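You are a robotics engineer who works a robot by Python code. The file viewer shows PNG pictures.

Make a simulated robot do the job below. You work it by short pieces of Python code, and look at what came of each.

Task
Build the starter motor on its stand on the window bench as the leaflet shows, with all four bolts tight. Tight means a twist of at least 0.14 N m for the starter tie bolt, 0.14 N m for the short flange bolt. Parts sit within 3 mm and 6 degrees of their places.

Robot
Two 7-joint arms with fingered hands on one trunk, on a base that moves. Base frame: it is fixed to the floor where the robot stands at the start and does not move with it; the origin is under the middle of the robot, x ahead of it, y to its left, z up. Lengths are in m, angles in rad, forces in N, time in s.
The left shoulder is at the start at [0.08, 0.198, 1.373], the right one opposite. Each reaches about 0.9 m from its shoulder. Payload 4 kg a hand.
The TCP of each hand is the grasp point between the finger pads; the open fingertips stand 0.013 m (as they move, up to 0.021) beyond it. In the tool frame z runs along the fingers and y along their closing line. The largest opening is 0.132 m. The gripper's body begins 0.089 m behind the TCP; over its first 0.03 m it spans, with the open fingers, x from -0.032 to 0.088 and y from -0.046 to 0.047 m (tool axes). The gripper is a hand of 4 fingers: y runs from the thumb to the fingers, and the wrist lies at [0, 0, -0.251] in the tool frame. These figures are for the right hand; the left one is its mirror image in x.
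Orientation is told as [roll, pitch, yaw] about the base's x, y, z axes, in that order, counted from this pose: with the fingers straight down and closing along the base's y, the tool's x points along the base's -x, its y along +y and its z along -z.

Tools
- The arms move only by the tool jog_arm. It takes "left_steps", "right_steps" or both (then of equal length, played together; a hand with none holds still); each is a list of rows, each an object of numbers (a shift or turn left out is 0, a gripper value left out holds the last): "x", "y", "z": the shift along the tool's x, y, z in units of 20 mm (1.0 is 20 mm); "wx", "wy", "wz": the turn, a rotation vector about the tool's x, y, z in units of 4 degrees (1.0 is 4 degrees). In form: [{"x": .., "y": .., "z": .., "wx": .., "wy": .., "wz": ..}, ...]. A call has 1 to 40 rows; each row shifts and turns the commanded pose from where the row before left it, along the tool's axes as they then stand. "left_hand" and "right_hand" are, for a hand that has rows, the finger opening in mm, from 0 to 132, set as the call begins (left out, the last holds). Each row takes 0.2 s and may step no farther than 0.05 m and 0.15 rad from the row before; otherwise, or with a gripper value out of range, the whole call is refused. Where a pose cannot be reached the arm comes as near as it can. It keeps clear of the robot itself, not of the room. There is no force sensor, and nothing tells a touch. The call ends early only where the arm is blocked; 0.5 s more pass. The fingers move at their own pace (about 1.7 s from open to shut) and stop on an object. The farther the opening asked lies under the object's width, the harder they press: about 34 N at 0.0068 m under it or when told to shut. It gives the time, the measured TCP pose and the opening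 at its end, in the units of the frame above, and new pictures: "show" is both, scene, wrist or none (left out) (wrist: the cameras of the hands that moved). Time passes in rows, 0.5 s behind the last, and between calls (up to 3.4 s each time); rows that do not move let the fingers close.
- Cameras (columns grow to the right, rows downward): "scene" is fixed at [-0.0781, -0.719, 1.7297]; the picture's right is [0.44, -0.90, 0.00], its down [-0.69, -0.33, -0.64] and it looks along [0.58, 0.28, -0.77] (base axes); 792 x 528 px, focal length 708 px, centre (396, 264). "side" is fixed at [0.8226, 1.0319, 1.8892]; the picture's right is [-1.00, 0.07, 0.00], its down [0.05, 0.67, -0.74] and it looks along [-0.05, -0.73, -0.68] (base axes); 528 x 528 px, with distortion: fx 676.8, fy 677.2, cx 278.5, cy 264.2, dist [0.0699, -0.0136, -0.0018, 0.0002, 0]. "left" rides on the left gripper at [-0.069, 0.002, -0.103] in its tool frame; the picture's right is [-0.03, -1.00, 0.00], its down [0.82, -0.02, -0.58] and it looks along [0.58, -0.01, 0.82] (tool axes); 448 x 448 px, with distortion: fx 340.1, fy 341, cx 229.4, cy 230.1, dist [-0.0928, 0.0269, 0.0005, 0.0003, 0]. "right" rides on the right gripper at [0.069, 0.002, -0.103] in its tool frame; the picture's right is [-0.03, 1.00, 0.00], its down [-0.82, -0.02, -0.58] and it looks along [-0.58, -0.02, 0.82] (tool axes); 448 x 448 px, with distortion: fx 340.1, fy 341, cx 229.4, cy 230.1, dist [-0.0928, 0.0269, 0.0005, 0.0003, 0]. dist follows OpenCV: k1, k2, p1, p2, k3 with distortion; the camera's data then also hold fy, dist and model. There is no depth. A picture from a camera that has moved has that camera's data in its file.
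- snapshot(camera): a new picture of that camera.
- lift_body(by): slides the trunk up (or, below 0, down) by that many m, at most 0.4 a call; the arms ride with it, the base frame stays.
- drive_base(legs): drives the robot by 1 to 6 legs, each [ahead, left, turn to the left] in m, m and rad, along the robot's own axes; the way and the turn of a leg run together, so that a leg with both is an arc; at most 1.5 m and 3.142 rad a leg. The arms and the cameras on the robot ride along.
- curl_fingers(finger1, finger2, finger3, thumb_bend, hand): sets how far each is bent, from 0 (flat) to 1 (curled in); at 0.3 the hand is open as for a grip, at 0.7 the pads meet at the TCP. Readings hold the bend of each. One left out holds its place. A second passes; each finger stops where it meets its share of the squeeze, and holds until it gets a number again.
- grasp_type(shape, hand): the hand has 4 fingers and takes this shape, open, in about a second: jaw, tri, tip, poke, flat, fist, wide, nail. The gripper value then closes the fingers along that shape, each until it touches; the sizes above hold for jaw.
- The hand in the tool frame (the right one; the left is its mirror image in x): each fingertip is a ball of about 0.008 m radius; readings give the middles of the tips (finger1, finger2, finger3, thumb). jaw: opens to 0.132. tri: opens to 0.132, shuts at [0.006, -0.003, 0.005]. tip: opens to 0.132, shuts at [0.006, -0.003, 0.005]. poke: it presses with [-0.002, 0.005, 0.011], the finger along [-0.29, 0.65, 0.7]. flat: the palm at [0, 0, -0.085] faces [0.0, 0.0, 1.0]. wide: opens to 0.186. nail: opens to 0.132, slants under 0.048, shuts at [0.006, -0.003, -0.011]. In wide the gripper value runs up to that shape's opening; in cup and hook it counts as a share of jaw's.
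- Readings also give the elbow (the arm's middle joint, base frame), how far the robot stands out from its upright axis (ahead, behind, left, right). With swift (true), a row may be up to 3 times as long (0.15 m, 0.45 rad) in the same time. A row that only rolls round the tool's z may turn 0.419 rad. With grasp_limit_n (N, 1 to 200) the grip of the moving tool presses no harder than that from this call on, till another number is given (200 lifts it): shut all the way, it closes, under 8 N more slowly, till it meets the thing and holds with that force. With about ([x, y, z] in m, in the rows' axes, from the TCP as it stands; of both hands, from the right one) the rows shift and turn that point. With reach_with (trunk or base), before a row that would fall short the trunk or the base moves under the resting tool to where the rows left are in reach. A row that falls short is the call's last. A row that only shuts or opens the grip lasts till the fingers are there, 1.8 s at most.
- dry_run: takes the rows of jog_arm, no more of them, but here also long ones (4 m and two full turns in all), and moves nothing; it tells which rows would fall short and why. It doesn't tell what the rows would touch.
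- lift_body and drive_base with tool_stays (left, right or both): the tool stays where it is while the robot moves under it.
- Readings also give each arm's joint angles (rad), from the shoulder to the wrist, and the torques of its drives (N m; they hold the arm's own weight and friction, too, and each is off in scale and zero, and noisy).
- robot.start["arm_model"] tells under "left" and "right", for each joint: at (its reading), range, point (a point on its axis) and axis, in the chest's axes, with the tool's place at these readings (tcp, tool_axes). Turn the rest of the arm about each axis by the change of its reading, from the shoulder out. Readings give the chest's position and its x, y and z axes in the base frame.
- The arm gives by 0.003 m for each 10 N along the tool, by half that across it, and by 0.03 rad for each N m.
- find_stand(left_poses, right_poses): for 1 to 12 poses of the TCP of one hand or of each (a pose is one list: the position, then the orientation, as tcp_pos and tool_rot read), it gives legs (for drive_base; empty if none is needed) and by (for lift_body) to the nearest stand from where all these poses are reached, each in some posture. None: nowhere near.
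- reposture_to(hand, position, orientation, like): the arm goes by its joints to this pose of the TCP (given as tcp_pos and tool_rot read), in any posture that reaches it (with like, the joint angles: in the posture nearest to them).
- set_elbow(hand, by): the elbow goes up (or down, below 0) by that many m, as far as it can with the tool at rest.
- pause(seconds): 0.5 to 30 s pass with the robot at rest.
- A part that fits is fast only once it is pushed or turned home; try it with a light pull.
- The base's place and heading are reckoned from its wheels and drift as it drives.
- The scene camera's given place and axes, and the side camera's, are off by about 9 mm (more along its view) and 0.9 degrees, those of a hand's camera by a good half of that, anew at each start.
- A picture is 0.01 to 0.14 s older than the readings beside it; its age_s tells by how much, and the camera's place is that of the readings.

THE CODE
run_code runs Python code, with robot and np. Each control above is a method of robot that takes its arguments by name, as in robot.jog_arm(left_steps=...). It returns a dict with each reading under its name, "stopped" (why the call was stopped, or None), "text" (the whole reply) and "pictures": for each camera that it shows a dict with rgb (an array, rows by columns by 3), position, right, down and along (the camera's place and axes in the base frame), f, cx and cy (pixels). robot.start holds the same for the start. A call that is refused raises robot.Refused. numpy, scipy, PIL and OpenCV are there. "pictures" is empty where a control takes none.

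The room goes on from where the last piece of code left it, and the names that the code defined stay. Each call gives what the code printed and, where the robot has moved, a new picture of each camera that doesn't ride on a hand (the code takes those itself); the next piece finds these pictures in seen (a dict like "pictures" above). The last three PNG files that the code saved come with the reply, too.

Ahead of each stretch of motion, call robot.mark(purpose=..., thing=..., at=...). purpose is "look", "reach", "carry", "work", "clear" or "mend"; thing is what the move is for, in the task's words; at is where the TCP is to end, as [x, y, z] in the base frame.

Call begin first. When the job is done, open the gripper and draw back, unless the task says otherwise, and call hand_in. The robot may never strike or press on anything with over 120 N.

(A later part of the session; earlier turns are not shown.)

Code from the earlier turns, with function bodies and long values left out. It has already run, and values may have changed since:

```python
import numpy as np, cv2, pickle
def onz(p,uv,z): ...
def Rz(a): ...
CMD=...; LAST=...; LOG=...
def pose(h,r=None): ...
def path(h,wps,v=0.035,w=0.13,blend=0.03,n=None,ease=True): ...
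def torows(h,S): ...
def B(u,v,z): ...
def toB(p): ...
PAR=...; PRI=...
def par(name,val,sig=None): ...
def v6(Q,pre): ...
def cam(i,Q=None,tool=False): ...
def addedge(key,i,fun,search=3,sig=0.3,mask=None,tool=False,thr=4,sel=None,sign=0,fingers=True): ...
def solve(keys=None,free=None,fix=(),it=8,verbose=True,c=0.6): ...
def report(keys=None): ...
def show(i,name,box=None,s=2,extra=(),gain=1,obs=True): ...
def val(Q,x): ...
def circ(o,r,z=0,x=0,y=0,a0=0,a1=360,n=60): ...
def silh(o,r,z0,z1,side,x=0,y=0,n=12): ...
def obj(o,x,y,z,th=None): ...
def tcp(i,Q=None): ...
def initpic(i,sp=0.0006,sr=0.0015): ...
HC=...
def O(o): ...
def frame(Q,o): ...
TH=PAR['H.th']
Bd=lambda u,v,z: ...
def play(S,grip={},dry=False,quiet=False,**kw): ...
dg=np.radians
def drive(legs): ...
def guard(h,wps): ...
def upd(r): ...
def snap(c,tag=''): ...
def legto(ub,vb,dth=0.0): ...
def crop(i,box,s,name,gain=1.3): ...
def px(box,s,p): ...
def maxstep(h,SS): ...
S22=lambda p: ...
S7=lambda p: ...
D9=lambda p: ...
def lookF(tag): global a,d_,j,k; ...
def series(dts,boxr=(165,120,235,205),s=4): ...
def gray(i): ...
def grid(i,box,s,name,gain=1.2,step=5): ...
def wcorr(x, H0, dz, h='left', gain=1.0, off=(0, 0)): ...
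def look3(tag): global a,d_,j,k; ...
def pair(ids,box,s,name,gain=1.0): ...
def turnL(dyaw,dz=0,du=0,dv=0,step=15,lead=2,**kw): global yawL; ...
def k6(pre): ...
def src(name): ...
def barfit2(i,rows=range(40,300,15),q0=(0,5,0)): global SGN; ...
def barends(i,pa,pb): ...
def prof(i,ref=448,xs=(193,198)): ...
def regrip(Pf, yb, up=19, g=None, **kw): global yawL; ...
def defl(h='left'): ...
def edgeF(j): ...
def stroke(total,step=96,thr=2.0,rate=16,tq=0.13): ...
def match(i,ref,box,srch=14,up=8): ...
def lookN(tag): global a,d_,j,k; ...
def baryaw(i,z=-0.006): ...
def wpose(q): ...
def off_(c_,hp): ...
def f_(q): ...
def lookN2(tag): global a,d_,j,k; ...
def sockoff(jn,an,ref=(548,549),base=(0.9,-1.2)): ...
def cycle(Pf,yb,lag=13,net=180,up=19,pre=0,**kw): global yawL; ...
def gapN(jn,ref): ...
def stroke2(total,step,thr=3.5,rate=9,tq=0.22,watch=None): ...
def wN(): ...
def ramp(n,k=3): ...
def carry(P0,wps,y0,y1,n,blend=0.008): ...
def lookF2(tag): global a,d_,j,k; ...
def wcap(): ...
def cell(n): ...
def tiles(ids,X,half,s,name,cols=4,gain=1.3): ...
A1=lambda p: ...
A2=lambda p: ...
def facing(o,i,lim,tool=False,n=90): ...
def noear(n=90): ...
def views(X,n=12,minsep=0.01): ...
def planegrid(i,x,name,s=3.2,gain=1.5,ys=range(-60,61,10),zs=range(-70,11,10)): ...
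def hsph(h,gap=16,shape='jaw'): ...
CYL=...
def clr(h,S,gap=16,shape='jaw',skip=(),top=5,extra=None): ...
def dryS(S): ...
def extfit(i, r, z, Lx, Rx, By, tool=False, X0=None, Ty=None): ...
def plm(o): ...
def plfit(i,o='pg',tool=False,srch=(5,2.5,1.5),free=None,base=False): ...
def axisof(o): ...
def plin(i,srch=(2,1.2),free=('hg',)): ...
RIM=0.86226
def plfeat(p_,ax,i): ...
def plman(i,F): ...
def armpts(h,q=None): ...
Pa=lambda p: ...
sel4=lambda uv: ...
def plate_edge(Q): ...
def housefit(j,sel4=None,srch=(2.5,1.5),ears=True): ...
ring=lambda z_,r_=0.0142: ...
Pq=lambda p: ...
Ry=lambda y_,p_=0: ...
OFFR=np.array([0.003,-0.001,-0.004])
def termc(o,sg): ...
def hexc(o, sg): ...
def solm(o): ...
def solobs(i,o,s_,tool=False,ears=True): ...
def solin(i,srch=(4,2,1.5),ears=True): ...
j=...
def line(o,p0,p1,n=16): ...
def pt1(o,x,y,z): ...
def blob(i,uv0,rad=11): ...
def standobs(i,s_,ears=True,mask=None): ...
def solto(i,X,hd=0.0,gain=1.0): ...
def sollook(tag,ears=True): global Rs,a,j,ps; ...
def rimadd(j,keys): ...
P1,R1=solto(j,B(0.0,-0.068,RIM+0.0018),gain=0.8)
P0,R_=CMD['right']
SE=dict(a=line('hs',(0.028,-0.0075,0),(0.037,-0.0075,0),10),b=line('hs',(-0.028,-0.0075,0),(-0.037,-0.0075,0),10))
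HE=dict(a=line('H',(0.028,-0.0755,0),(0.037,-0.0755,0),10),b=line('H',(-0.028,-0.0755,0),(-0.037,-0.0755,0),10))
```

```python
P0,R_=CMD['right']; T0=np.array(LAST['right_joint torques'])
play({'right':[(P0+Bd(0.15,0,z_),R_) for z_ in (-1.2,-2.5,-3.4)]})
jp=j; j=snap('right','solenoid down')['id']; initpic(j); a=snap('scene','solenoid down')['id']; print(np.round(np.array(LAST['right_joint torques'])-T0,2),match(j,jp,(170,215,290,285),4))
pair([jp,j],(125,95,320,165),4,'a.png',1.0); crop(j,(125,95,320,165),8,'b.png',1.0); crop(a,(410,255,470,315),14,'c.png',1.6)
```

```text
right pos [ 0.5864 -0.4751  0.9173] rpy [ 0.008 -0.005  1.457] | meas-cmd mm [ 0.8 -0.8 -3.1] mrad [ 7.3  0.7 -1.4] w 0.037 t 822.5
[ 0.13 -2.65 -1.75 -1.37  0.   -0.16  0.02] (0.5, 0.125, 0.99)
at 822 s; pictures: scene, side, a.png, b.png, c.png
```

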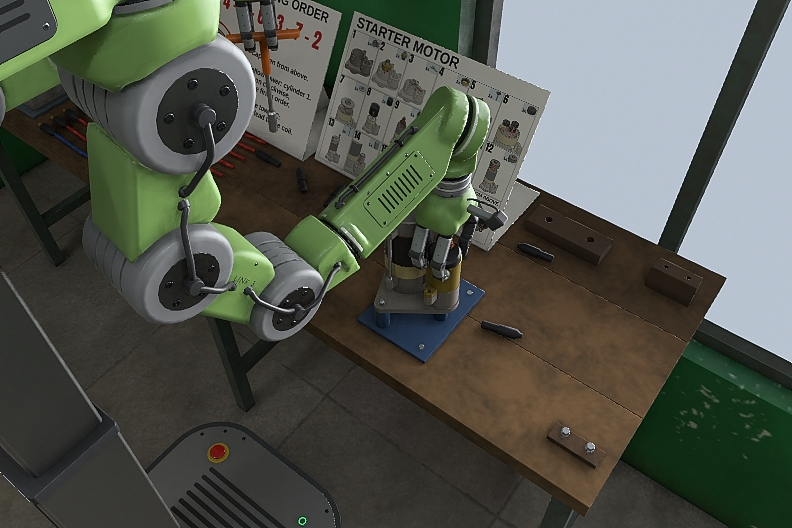

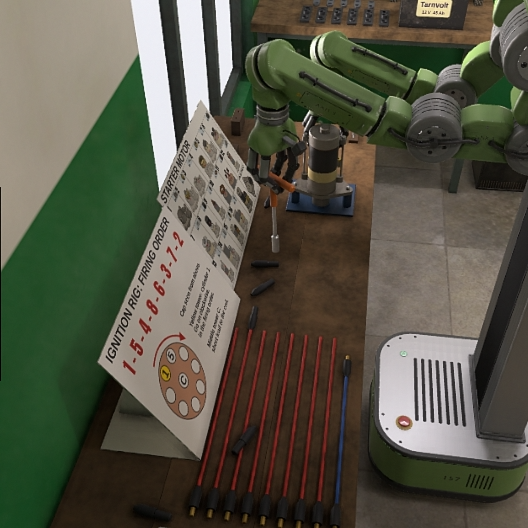

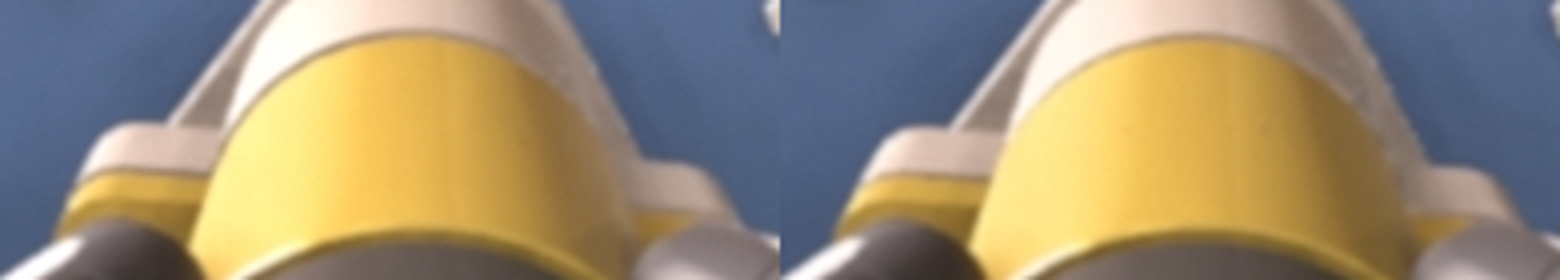

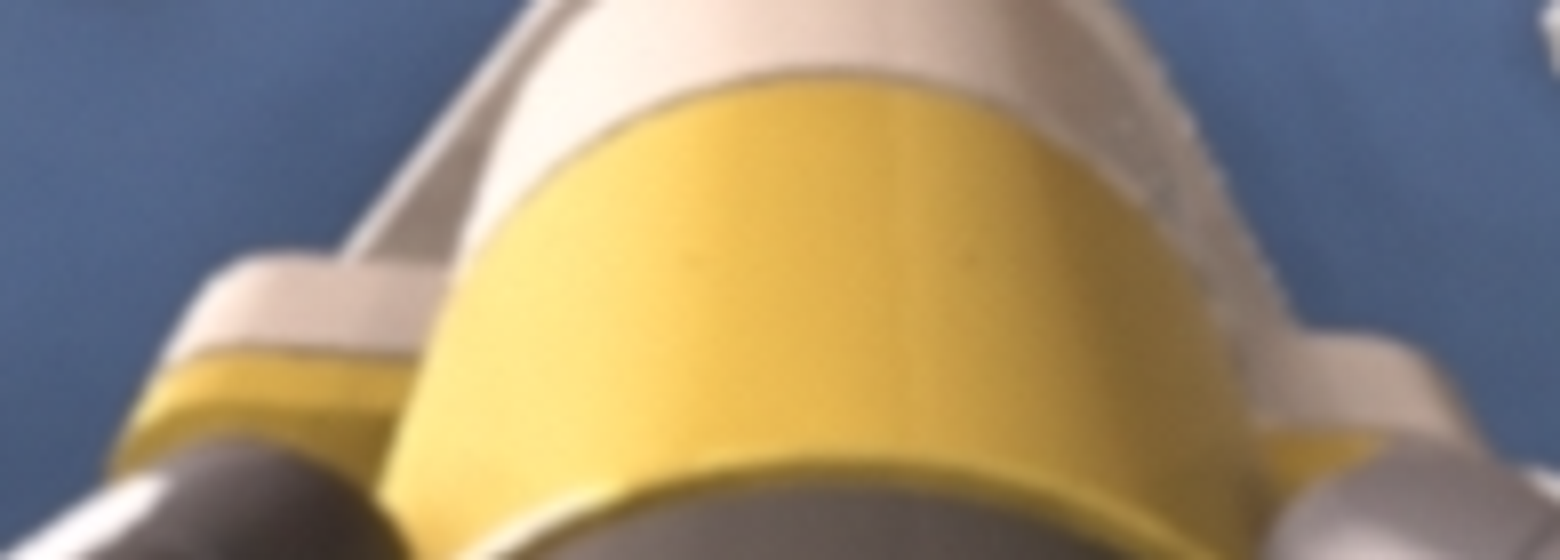

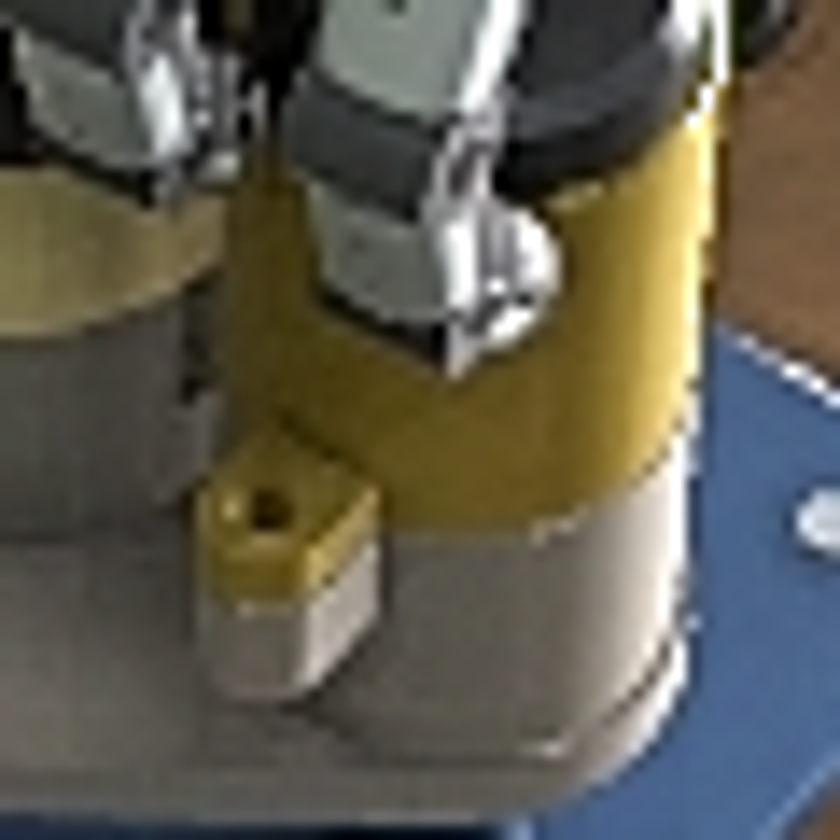

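```python
P0,R_=CMD['right']; robot.mark(purpose='clear',thing='solenoid',at=(P0+Bd(0,-10,50)).tolist())
play({'right':[(P0+Bd(0,0,z_),R_) for z_ in (0.5,0.8,1,4,12,20)]},{'right':64})
jp=j; j=snap('right','solenoid let go')['id']; initpic(j); a=snap('scene','solenoid let go')['id']
for n_,s_,m_ in zip(k6('p%d'%j),[0.002,0.002,0.001,0.0025,0.0025,0.006],[0.0004,-0.0017,0.0016,0.002,0,0.002]): PRI[n_]=(m_,s_); PAR[n_]=m_
for s_ in (3.5,2,1.5): keys=standobs(j,s_); solve(keys,free=['p%d'%j],verbose=False)
report(keys); print(np.round(v6(PAR,'p%d'%j)*1000,1))
X=B(0,-0.068,RIM); obj('s2',*X,TH); PRI['s2.z']=(RIM,0.0002)
def sol2(j):
    for s_ in (2.5,1.5): keys=solobs(j,'s2',s_); solve(keys,free=['s2','p%d_2'%j] if 0 else ['s2'],verbose=False)
    report(keys); print('solenoid',toB(O('s2'))*1000,np.degrees(PAR['s2.th']-TH))
sol2(j)
show(j,'a.png',(125,85,335,260),7,gain=1.0); crop(j,(125,85,335,185),7,'b.png',1.0); crop(a,(410,255,470,315),14,'c.png',1.6)
```

```text
right pos [ 0.5876 -0.4746  0.9371] rpy [ 0.012 -0.004  1.459] | meas-cmd mm [ 2.  -0.4 -3.3] mrad [6.8 4.8 0.6] w 0.0643 t 825.1
sbA@708:0.31/2 sbB@708:0.43/2 hbfl@708:0.32/16 hbpe@708:0.22/30 hbelF@708:0.16/6 hbelN@708:0.31/6 hbeaF@708:0.09/6 hbeaN@708:0.06/6
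[-0.1 -1.7  2.3  5.  -2.6  1.6]
s2base@708:1.26/24 s2y1@708:0.46/24 s2top@708:0.38/23 s2tA@708:0.24/11 s2tB@708:0.33/9 s2nA@708:0.24/11 s2nB@708:0.25/11 s2hA@708:0.34/15 s2hB@708:0.37/16 s2eA@708:0.34/14 s2eB@708:0.28/14 s2sL@708:0.18/12 s2sR@708:0.64/10
solenoid [ -0.0426 -67.9988 863.3327] -0.0005810718993226627
at 825 s; pictures: scene, side, a.png, b.png, c.png
```

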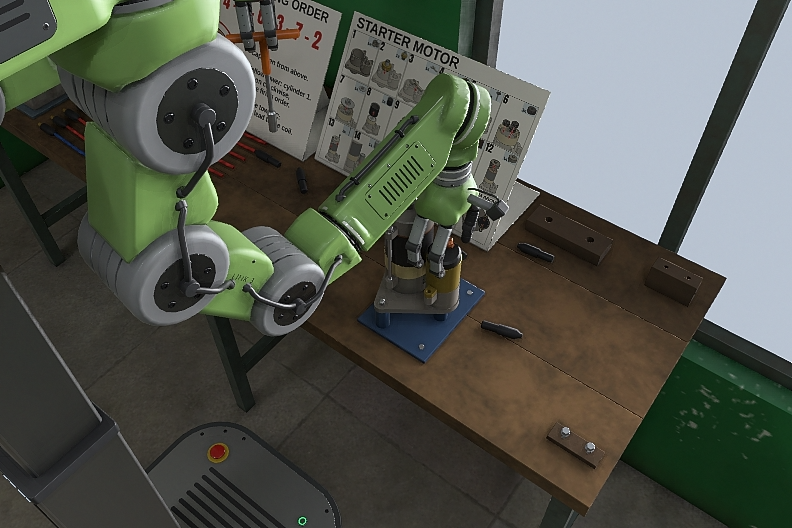

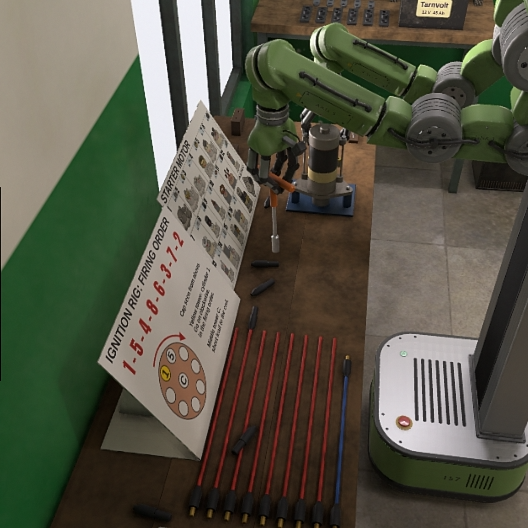

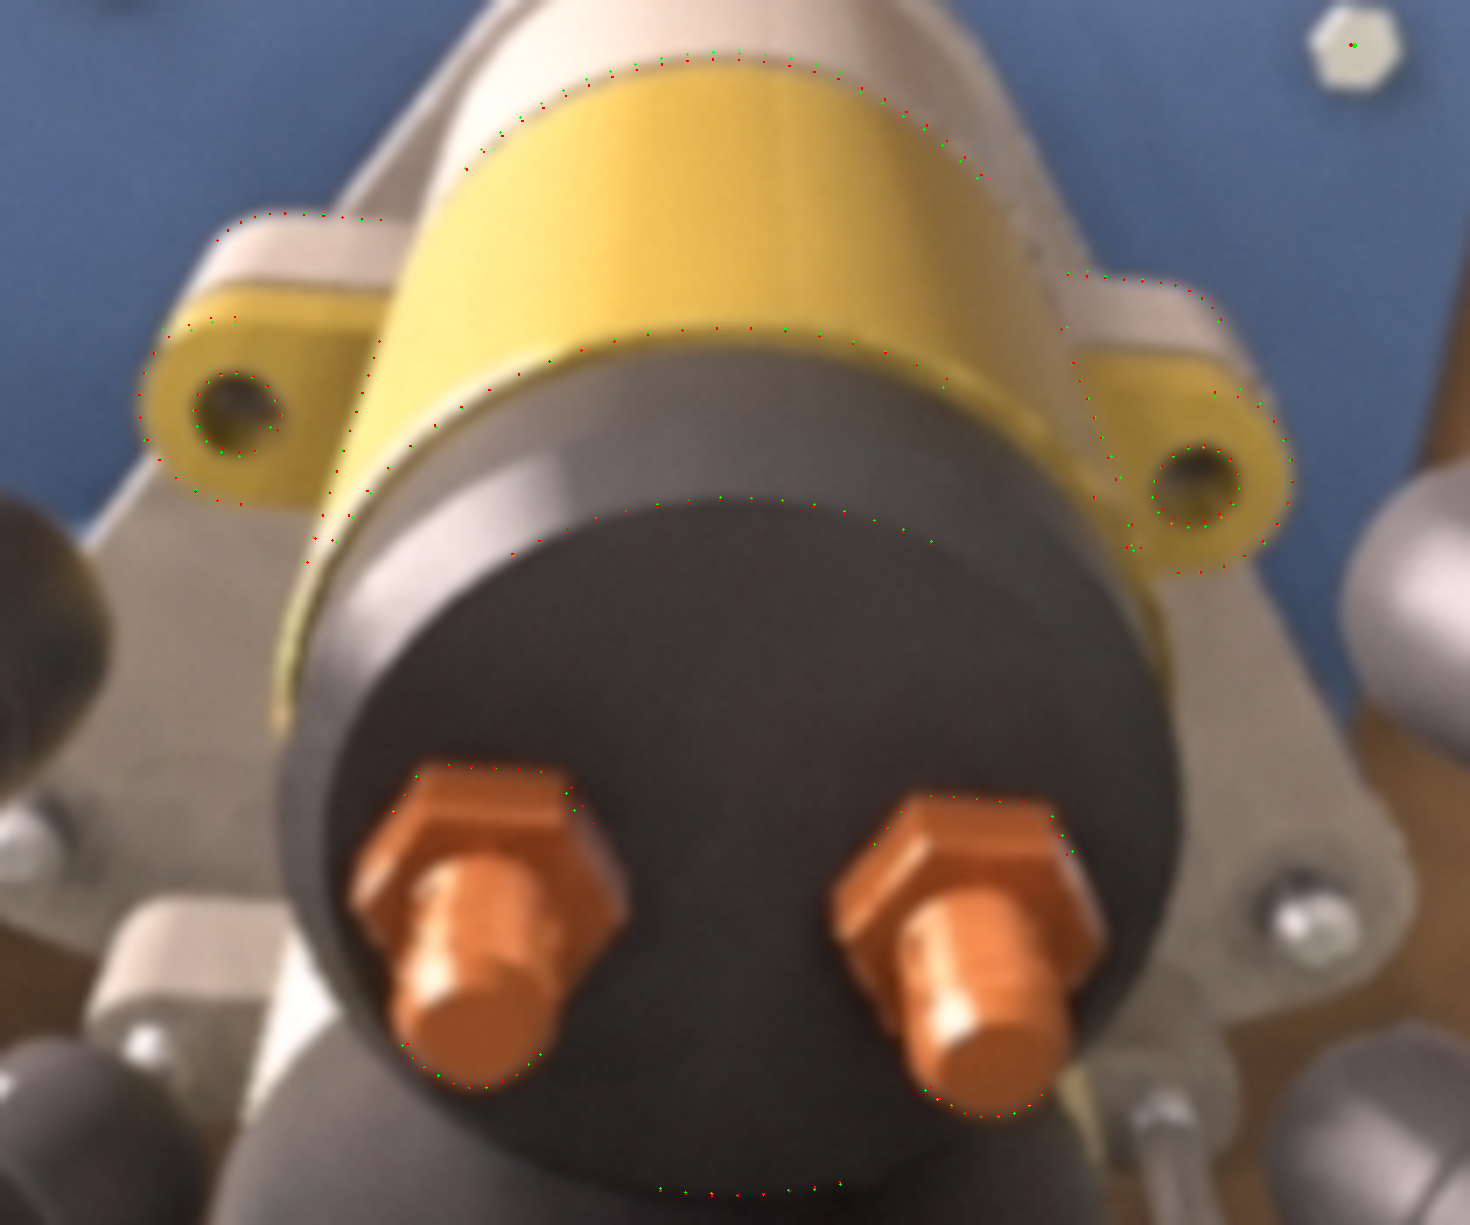

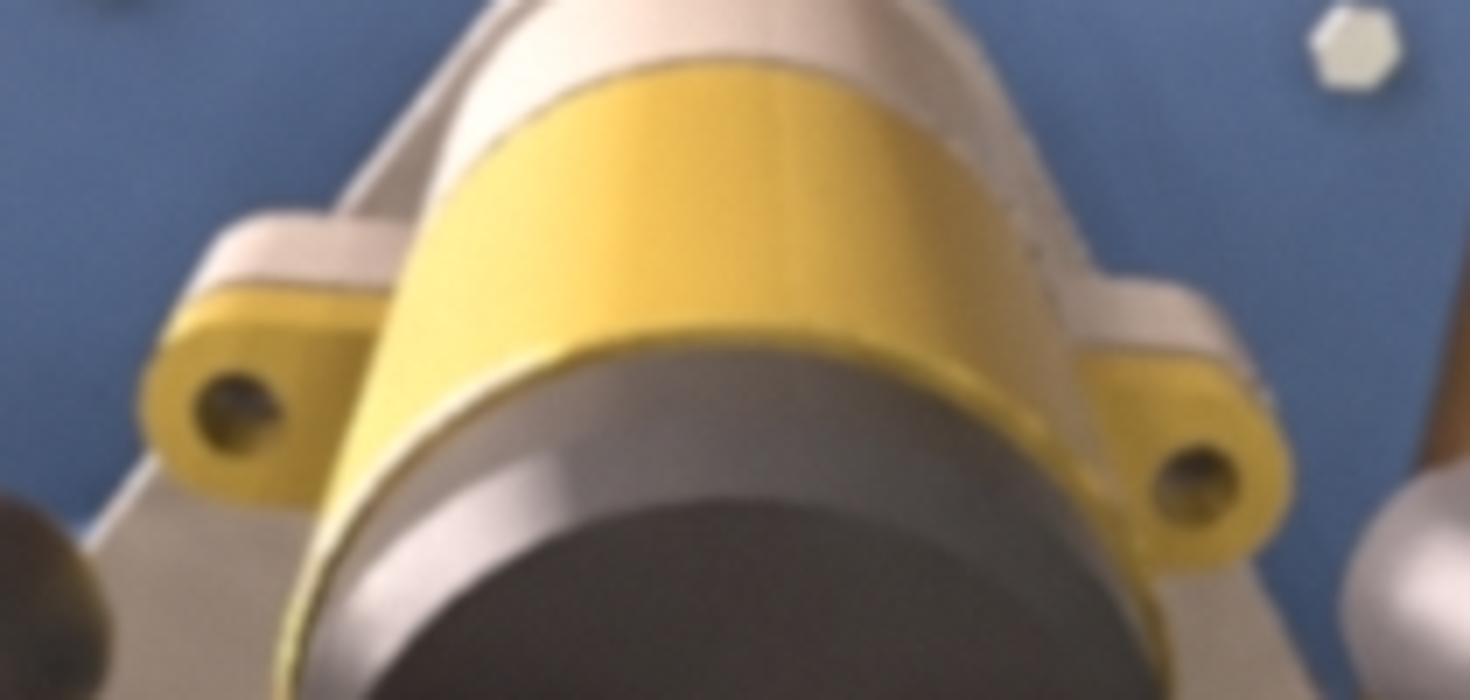

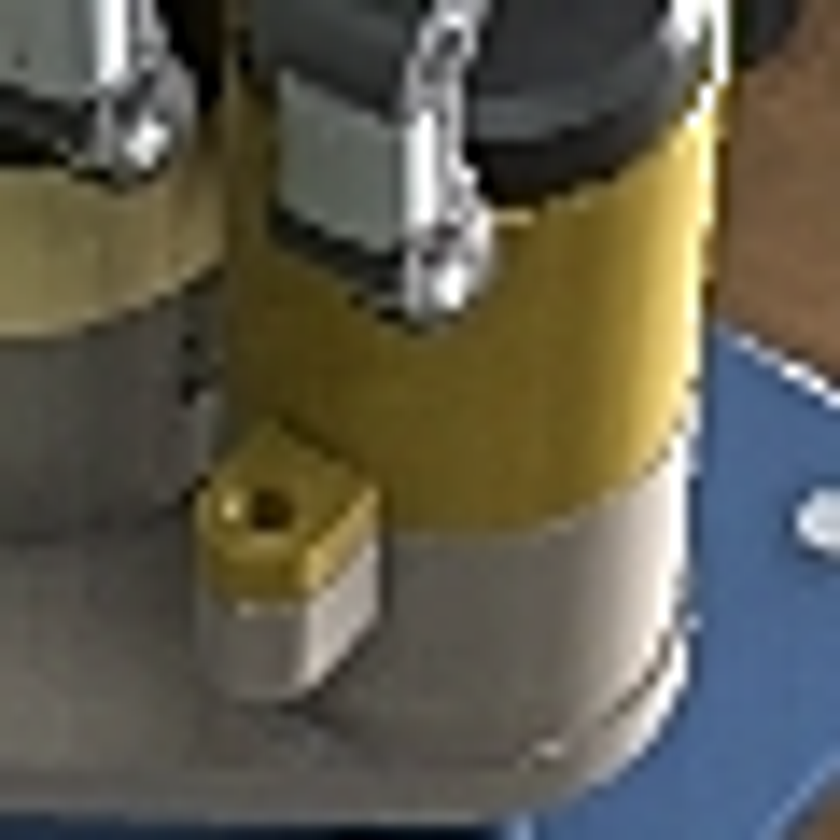

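```python
CYL.pop('plunger',None); CYL['sol']=(0,-0.068,0.027,0.862,0.9325); CYL['tA']=(0.013,-0.068,0.007,0.93,0.948); CYL['tB']=(-0.013,-0.068,0.007,0.93,0.948)
CYL['hsF']=(0.037,-0.068,0.0075,0.846,0.8703); CYL['hsN']=(-0.037,-0.068,0.0075,0.846,0.8703)
NL=np.array([-0.018,0,-0.001]); EAR=RIM+0.008
def npose(X,yaw,tilt=10): 
    R_=Ry(yaw,-tilt); return np.array(X)-R_@NL,R_
print(LAST['right_joint angles'])
for yw,tl in ((10,10),(12,10),(10,13),(15,8)):
    print(yw,tl); clr('right',[npose(B(-0.037,-0.068,EAR+z_),yw,tl) for z_ in (0.008,0.02,0.03)],gap=3,shape='nail',skip=('hsN',))
    clr('right',[npose(B(0.037,-0.068,EAR+z_),180-yw,tl) for z_ in (0.008,0.02,0.03)],gap=3,shape='nail',skip=('hsF',))
def yawpath(h,wps,y0,sh=(0,0)):
    # wps: (position, yaw, tilt); yaw is unwrapped
    out=[]; P0=CMD[h][0]; t0=0
    for P1,y1,t1 in wps:
        n_=max(2,int(abs(y1-y0)/35)+1)
        for i_ in range(1,n_+1): f=i_/n_; out.append((P0+(P1-Bd(*sh,0)-P0)*f,Ry(y0+(y1-y0)*f,-(t0+(t1-t0)*f))))
        P0=P1-Bd(*sh,0); y0=y1; t0=t1
    return out
for sh in ((0,0),(-40,-60),(-60,-100),(-80,-120)):
    W_=[(npose(B(-0.0707,-0.3405,0.785),10)[0],10,10),(npose(B(-0.037,-0.068,EAR+0.035),10)[0],10,10),(npose(B(-0.037,-0.068,EAR+0.008),10)[0],10,10),
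        (npose(B(-0.0707,-0.3805,0.785),-130)[0],-130,10),(npose(B(0.037,-0.068,EAR+0.035),-190)[0],-190,10),(npose(B(0.037,-0.068,EAR+0.008),-190)[0],-190,10)]
    S=yawpath('right',W_,94.7,sh); print(sh,len(S)); r=robot.dry_run(right_steps=torows('right',S)); print(r['text'][:330].replace('\n',' | '))
```

```text
[0.145, -0.311, 0.782, 1.461, 1.004, -2.522, -2.375]
10 10
right clear: [('sol', 3.3, 0, [-18, -10, -11]), ('yoke', 6.8, 0, [-18, 51, -43]), ('tieN', 7.1, 0, [-18, 51, -43]), ('earN', 9.6, 2, [-18, 44, -62]), ('cap', 10.9, 2, [-18, 51, -43])]
right clear: [('sol', 3.3, 0, [-18, 10, -11]), ('yoke', 6.8, 0, [-18, -51, -43]), ('tieF', 7.4, 0, [-18, -51, -43]), ('earF', 9.9, 2, [-18, -44, -62]), ('cap', 10.9, 2, [-18, -51, -43])]
12 10
right clear: [('sol', 3.0, 0, [-18, -10, -11]), ('tieN', 8.1, 0, [-18, 51, -43]), ('yoke', 8.6, 0, [-18, 51, -43]), ('earN', 10.7, 2, [-18, 44, -62]), ('cap', 12.3, 2, [-18, 51, -43])]
right clear: [('sol', 3.0, 0, [-18, 10, -11]), ('tieF', 8.4, 0, [-18, -51, -43]), ('yoke', 8.6, 0, [-18, -51, -43]), ('earF', 10.9, 2, [-18, -44, -62]), ('cap', 12.3, 2, [-18, -51, -43])]
10 13
right clear: [('sol', 3.8, 0, [-18, -10, -11]), ('tieN', 8.0, 0, [-18, 51, -43]), ('yoke', 8.9, 0, [-18, 51, -43]), ('earN', 11.2, 2, [-18, 44, -62]), ('cap', 12.8, 2, [-18, 51, -43])]
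right clear: [('sol', 3.8, 0, [-18, 10, -11]), ('tieF', 8.3, 0, [-18, -51, -43]), ('yoke', 8.9, 0, [-18, -51, -43]), ('earF', 11.5, 2, [-18, -44, -62]), ('cap', 12.8, 2, [-18, -51, -43])]
15 8
right clear: [('sol', 2.1, 0, [-18, -10, -11]), ('tieN', 9.1, 0, [-18, 51, -43]), ('yoke', 9.9, 0, [-18, 51, -43]), ('earN', 11.2, 2, [-18, 44, -62]), ('cap', 13.3, 2, [-18, 51, -43])]
right clear: [('sol', 2.1, 0, [-18, 10, -11]), ('tieF', 9.4, 0, [-18, -51, -43]), ('yoke', 9.9, 0, [-18, -51, -43]), ('earF', 11.5, 2, [-18, -44, -62]), ('cap', 13.3, 2, [-18, -51, -43])]
(0, 0) 16
every row is in reach | right fingertips at the last pose, as now bent (base frame): [[0.632, -0.543, 0.86], [0.6, -0.53, 0.867], [0.631, -0.456, 0.867], [0.663, -0.469, 0.861]]
(-40, -60) 16
every row is in reach | right fingertips at the last pose, as now bent (base frame): [[0.685, -0.493, 0.861], [0.652, -0.48, 0.867], [0.683, -0.406, 0.868], [0.716, -0.42, 0.861]]
(-60, -100) 16
every row is in reach | right fingertips at the last pose, as now bent (base frame): [[0.713, -0.459, 0.861], [0.68, -0.445, 0.867], [0.711, -0.371, 0.868], [0.744, -0.385, 0.861]]
(-80, -120) 16
every row is in reach | right fingertips at the last pose, as now bent (base frame): [[0.737, -0.444, 0.861], [0.704, -0.43, 0.867], [0.735, -0.356, 0.868], [0.768, -0.37, 0.862]]
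at 825 s; pictures: scene, side
```

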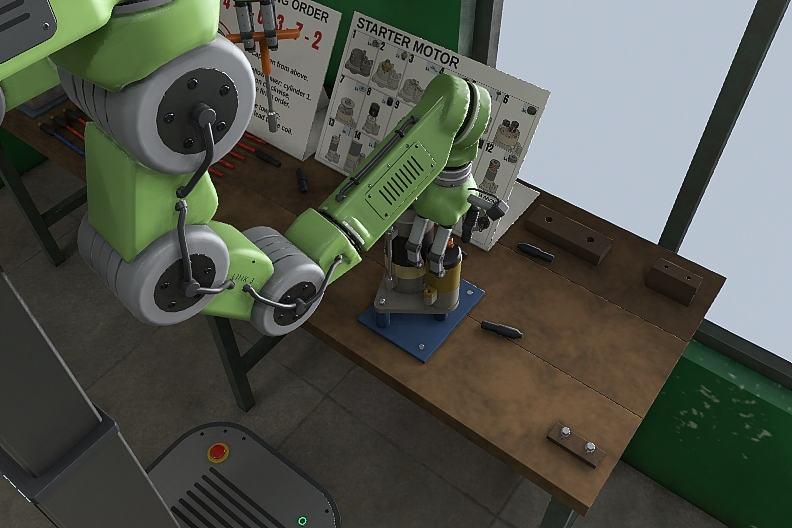

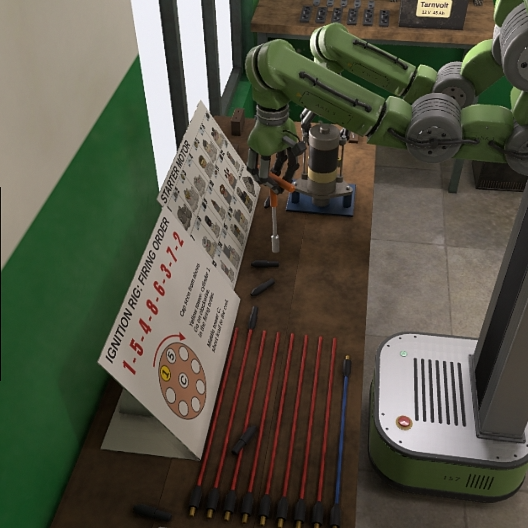

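```python
P0,R_=CMD['right']; print(toB(P0))
Ph,Rh_=npose(B(-0.0707+0.060,-0.3405+0.080,0.7876+0.050),10); Ph=Ph-OFFR
S=path('right',[(P0+Bd(0,-3,36),Ry(94.7)),(P0+Bd(0,-70,36),Ry(75,-2)),(Ph+Bd(0,30,50),Ry(25,-8)),(Ph,Rh_)],v=0.035,blend=0.03)
print(len(S),maxstep('right',S)); clr('right',S,gap=64); guard('right',S[::3]); r=dryS({'right':S})
bx=toB(np.array(list(LAST['robot x, y, heading'][:2])+[0])); print(bx,legto(bx[0]-0.06,bx[1]-0.08))
```

```text
[-0.0024 -0.0643  0.9404]
17 [np.float64(0.02418891792912255), np.float64(0.12479883206736414)]
right clear: [('sol', 8.5, 0, [18, -40, 5]), ('yoke', 9.7, 0, [-18, -40, 5]), ('cap', 10.3, 1, [-18, -40, 5]), ('tA', 13.3, 0, [18, -40, 5]), ('tB', 18.2, 0, [18, 40, 5])]
guard (r,dz,margin) [(0.352, -0.461, 0.026), (0.356, -0.431, 0.017), (0.37, -0.446, 0.018), (0.377, -0.484, 0.04), (0.39, -0.525, 0.063), (0.404, -0.566, 0.093)]
every row is in reach
[-0.4353  0.186   0.    ] [np.float64(-0.05992143178435678), np.float64(-0.08005888599288138), np.float64(0.0019637233648663877)]
at 825 s; pictures: scene, side
```

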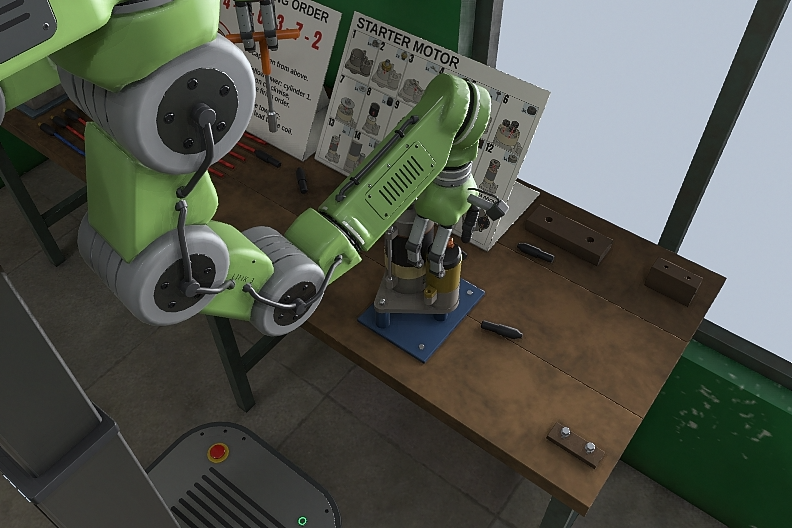

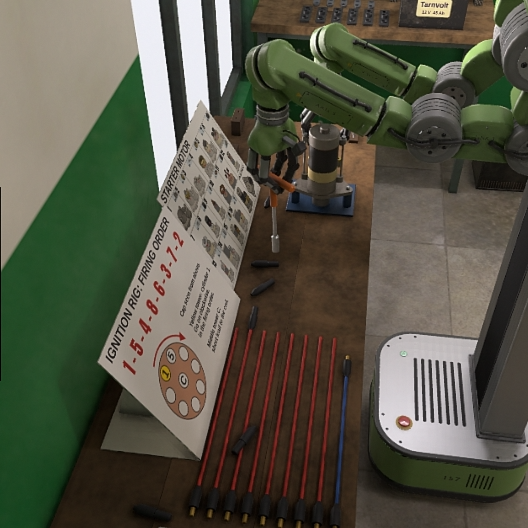

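```python
robot.mark(purpose='reach',thing='short flange bolt',at=npose(B(-0.0707,-0.3405,0.785),10)[0].tolist())
r=play({'right':S})
if r['stopped'] is None and np.linalg.norm(pose('right')[0]-CMD['right'][0])<0.012:
    drive([legto(bx[0]-0.06,bx[1]-0.08)])
    r=upd(robot.grasp_type(shape='nail',hand='right'))
    j=snap('right','bolt hover')['id']; initpic(j); k=snap('left')['id']; a=snap('scene')['id']
    print(toB(tcp(j)[0]),LAST['right_joint angles'],np.round(np.array(LAST['left_fingertips'])*1000,1).tolist(),baryaw(k,-0.009))
    show(j,'a.png',None,2.5,extra=[np.array([B(-0.0707,-0.3405,0.7876),B(-0.0707,-0.3805,0.7876)])],gain=1.0); crop(k,(0,0,448,448),2,'b.png')
```

```text
right pos [ 0.5175 -0.663   0.8301] rpy [ 0.005 -0.173 -0.028] | meas-cmd mm [ 0.1  0.2 -7.4] mrad [5.  1.4 1.4] w 0.0643 t 829.0
stopped None base [-0.4915  0.1054  0.    ] head-TH 0.002036276635133616
left pos [ 0.6747 -0.1468  1.0866] rpy [-0.003  0.001  2.149] | meas-cmd mm [-5.6 -6.1  1.6] mrad [ 0.8 -3.1 -8.2] w 0.0001 t 830.8
right pos [ 0.441  -0.733   0.8306] rpy [ 0.008 -0.175 -0.03 ] | meas-cmd mm [-7.1 -3.4 -6.9] mrad [ 7.9 -0.7 -4.1] w 0.0643 t 830.8
[-0.0903 -0.3449  0.8308] [0.75, -0.159, 0.571, 1.183, 0.709, -1.806, -1.936] [[-17.5, 4.4, 3.6], [17.8, 3.5, 4.8], [18.0, -4.1, 3.9], [-18.9, -2.1, 4.0]] (np.float64(5.5), np.float64(3.09))
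at 832 s; pictures: scene, side, a.png, b.png
```

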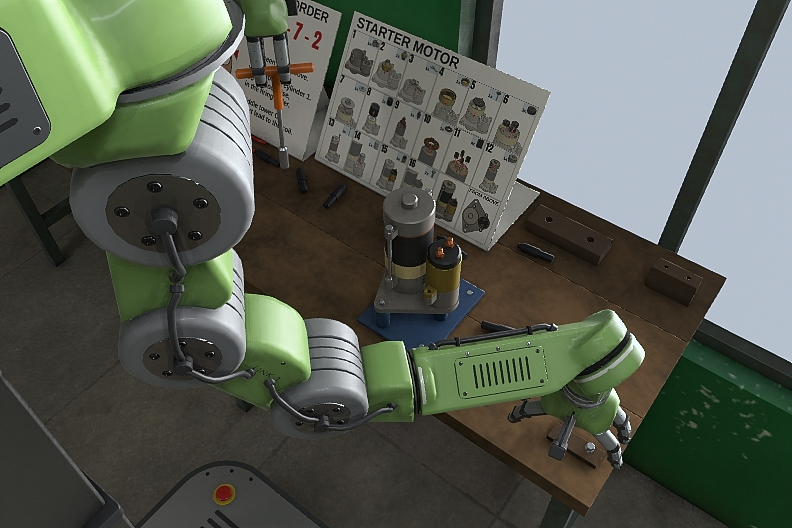

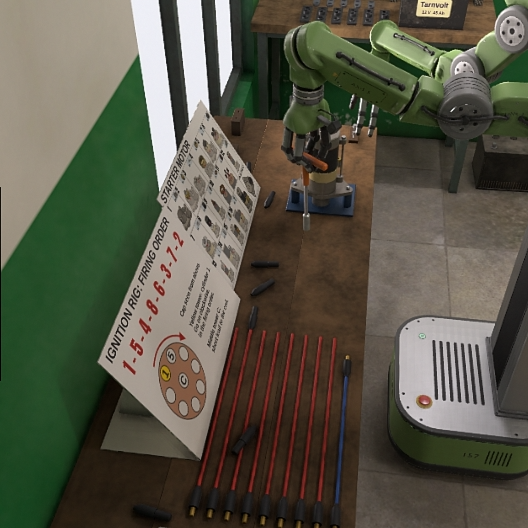

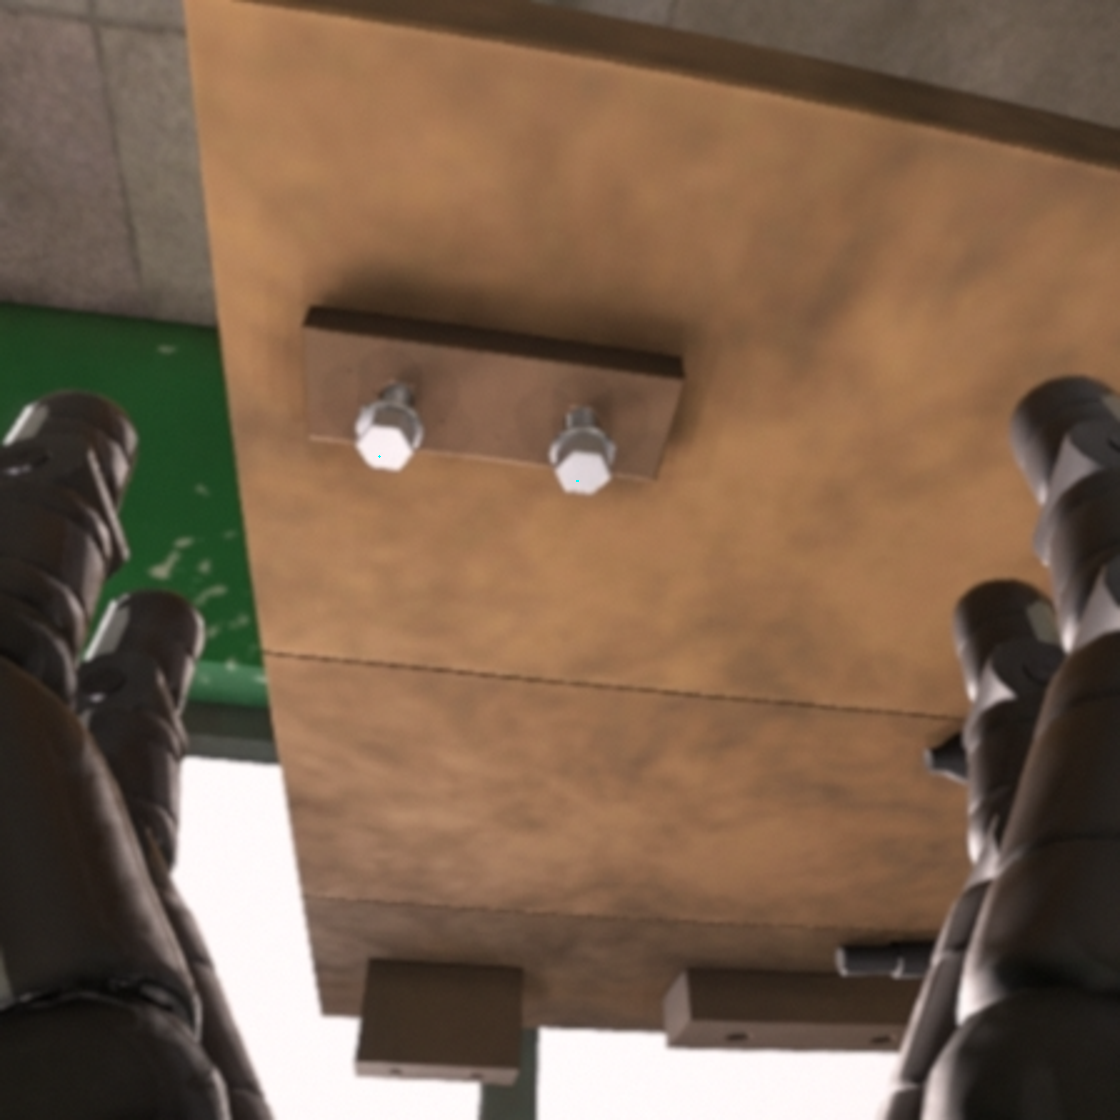

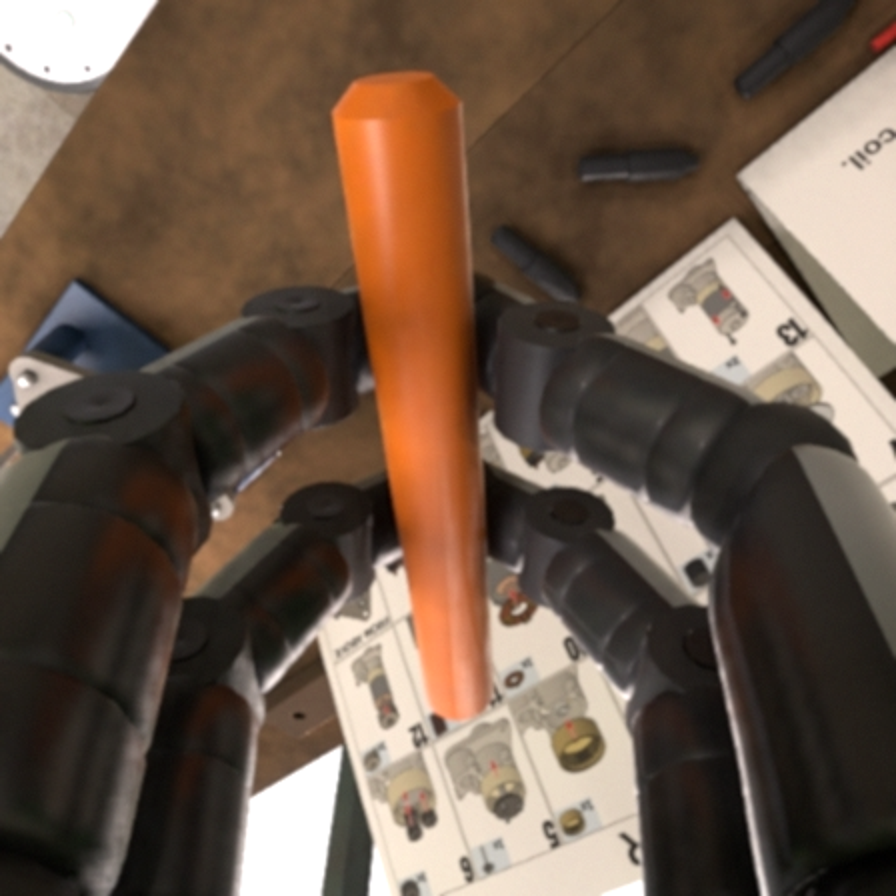

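```python
def hexa(o,r,z,n=4):
    a_=np.concatenate([np.linspace(0.22,0.78,n)+k_ for k_ in range(6)]); k0=np.floor(a_); t_=(a_-k0)[:,None]
    def f(Q):
        p_,R_=frame(Q,o); V=lambda k_:np.c_[np.cos(k_*np.pi/3),np.sin(k_*np.pi/3)]*val(Q,r)
        return p_+np.c_[V(k0)*(1-t_)+V(k0+1)*t_,np.full(len(a_),val(Q,z))]@R_.T
    return f
par('SB.r',0.00577); par('SB.rf',0.0065); par('SB.zf',-0.0075); par('SB.rs',0.0025); par('SB.L',-0.0275)
def bolm(o): return dict(hx=hexa(o,'SB.r',0),fl=circ(o,'SB.rf','SB.zf',n=40),sL=silh(o,'SB.rs',-0.012,-0.018,1,n=6),sR=silh(o,'SB.rs',-0.012,-0.018,-1,n=6),tip=circ(o,'SB.rs','SB.L',n=20))
c_=cam(j); P25=lambda p:px((0,0),2.5,p)
for o,p_ in (('b1',(583,472)),('b2',(384,448))):
    X=onz(c_,P25(p_),0.7876); obj(o,*X,TH+dg(90)); print(toB(X))
crop(j,(130,140,260,205),12,'a.png',0.9)
show(j,'b.png',(130,140,260,205),12,extra=list(bolm('b1').values())+list(bolm('b2').values()),gain=0.9,obs=False)
```

```text
[-0.0732 -0.3398  0.7876]
[-0.073  -0.3796  0.7876]
at 832 s; pictures: a.png, b.png
```

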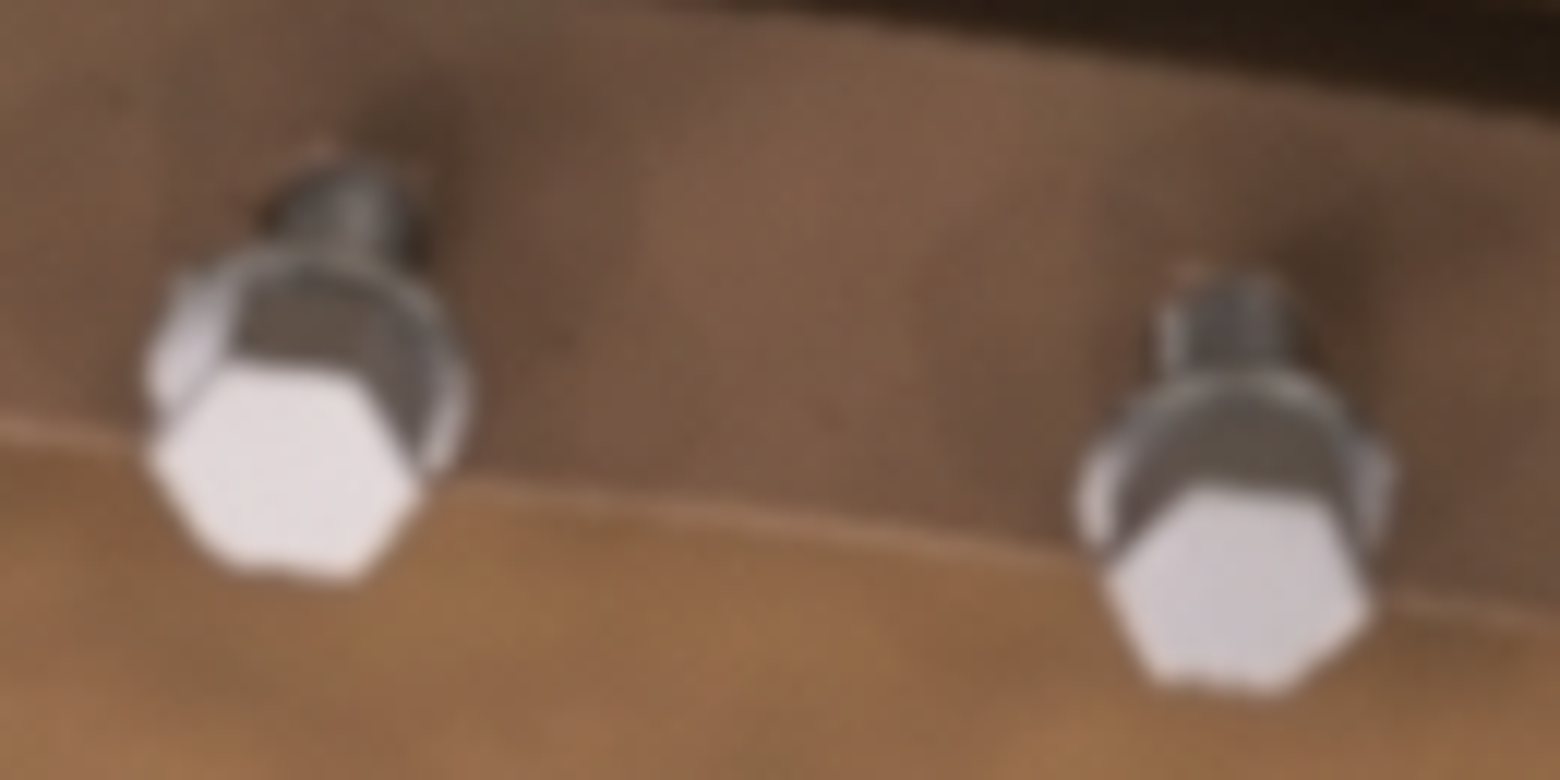

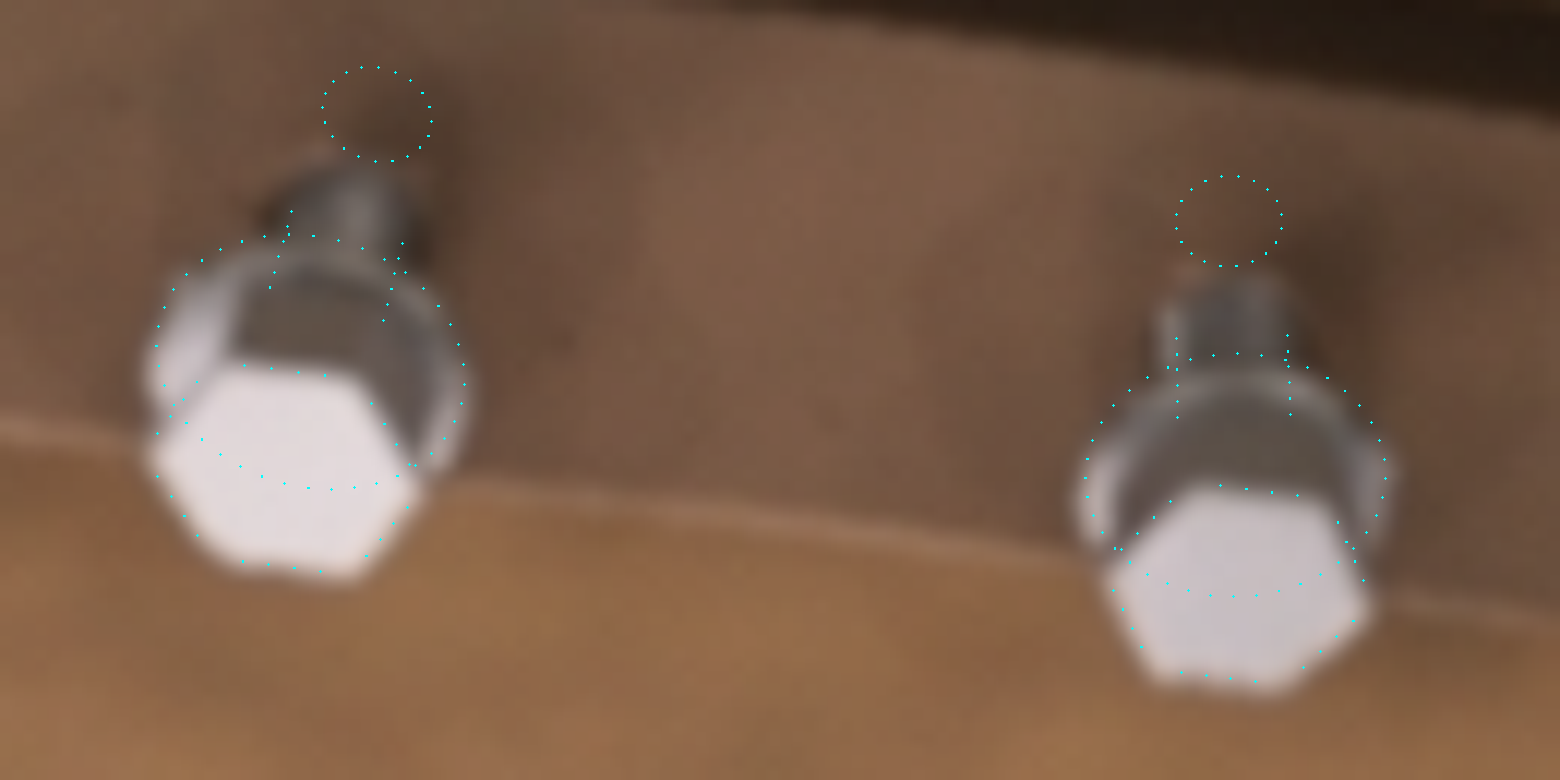

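```python
crop(316,(190,150,270,290),9,'a.png',1.6); crop(675,(140,160,320,290),8,'b.png',1.5); crop(333,(0,0,448,448),2.5,'c.png',1.4)
print(np.round(np.array(LOG[675]['read']['right_fingertips'])*1000,1).tolist())
```

```text
[[17.6, 29.0, -11.4], [-18.5, 28.4, -9.6], [-18.3, -27.8, -11.5], [18.0, -27.8, -11.1]]
at 832 s; pictures: a.png, b.png, c.png
```

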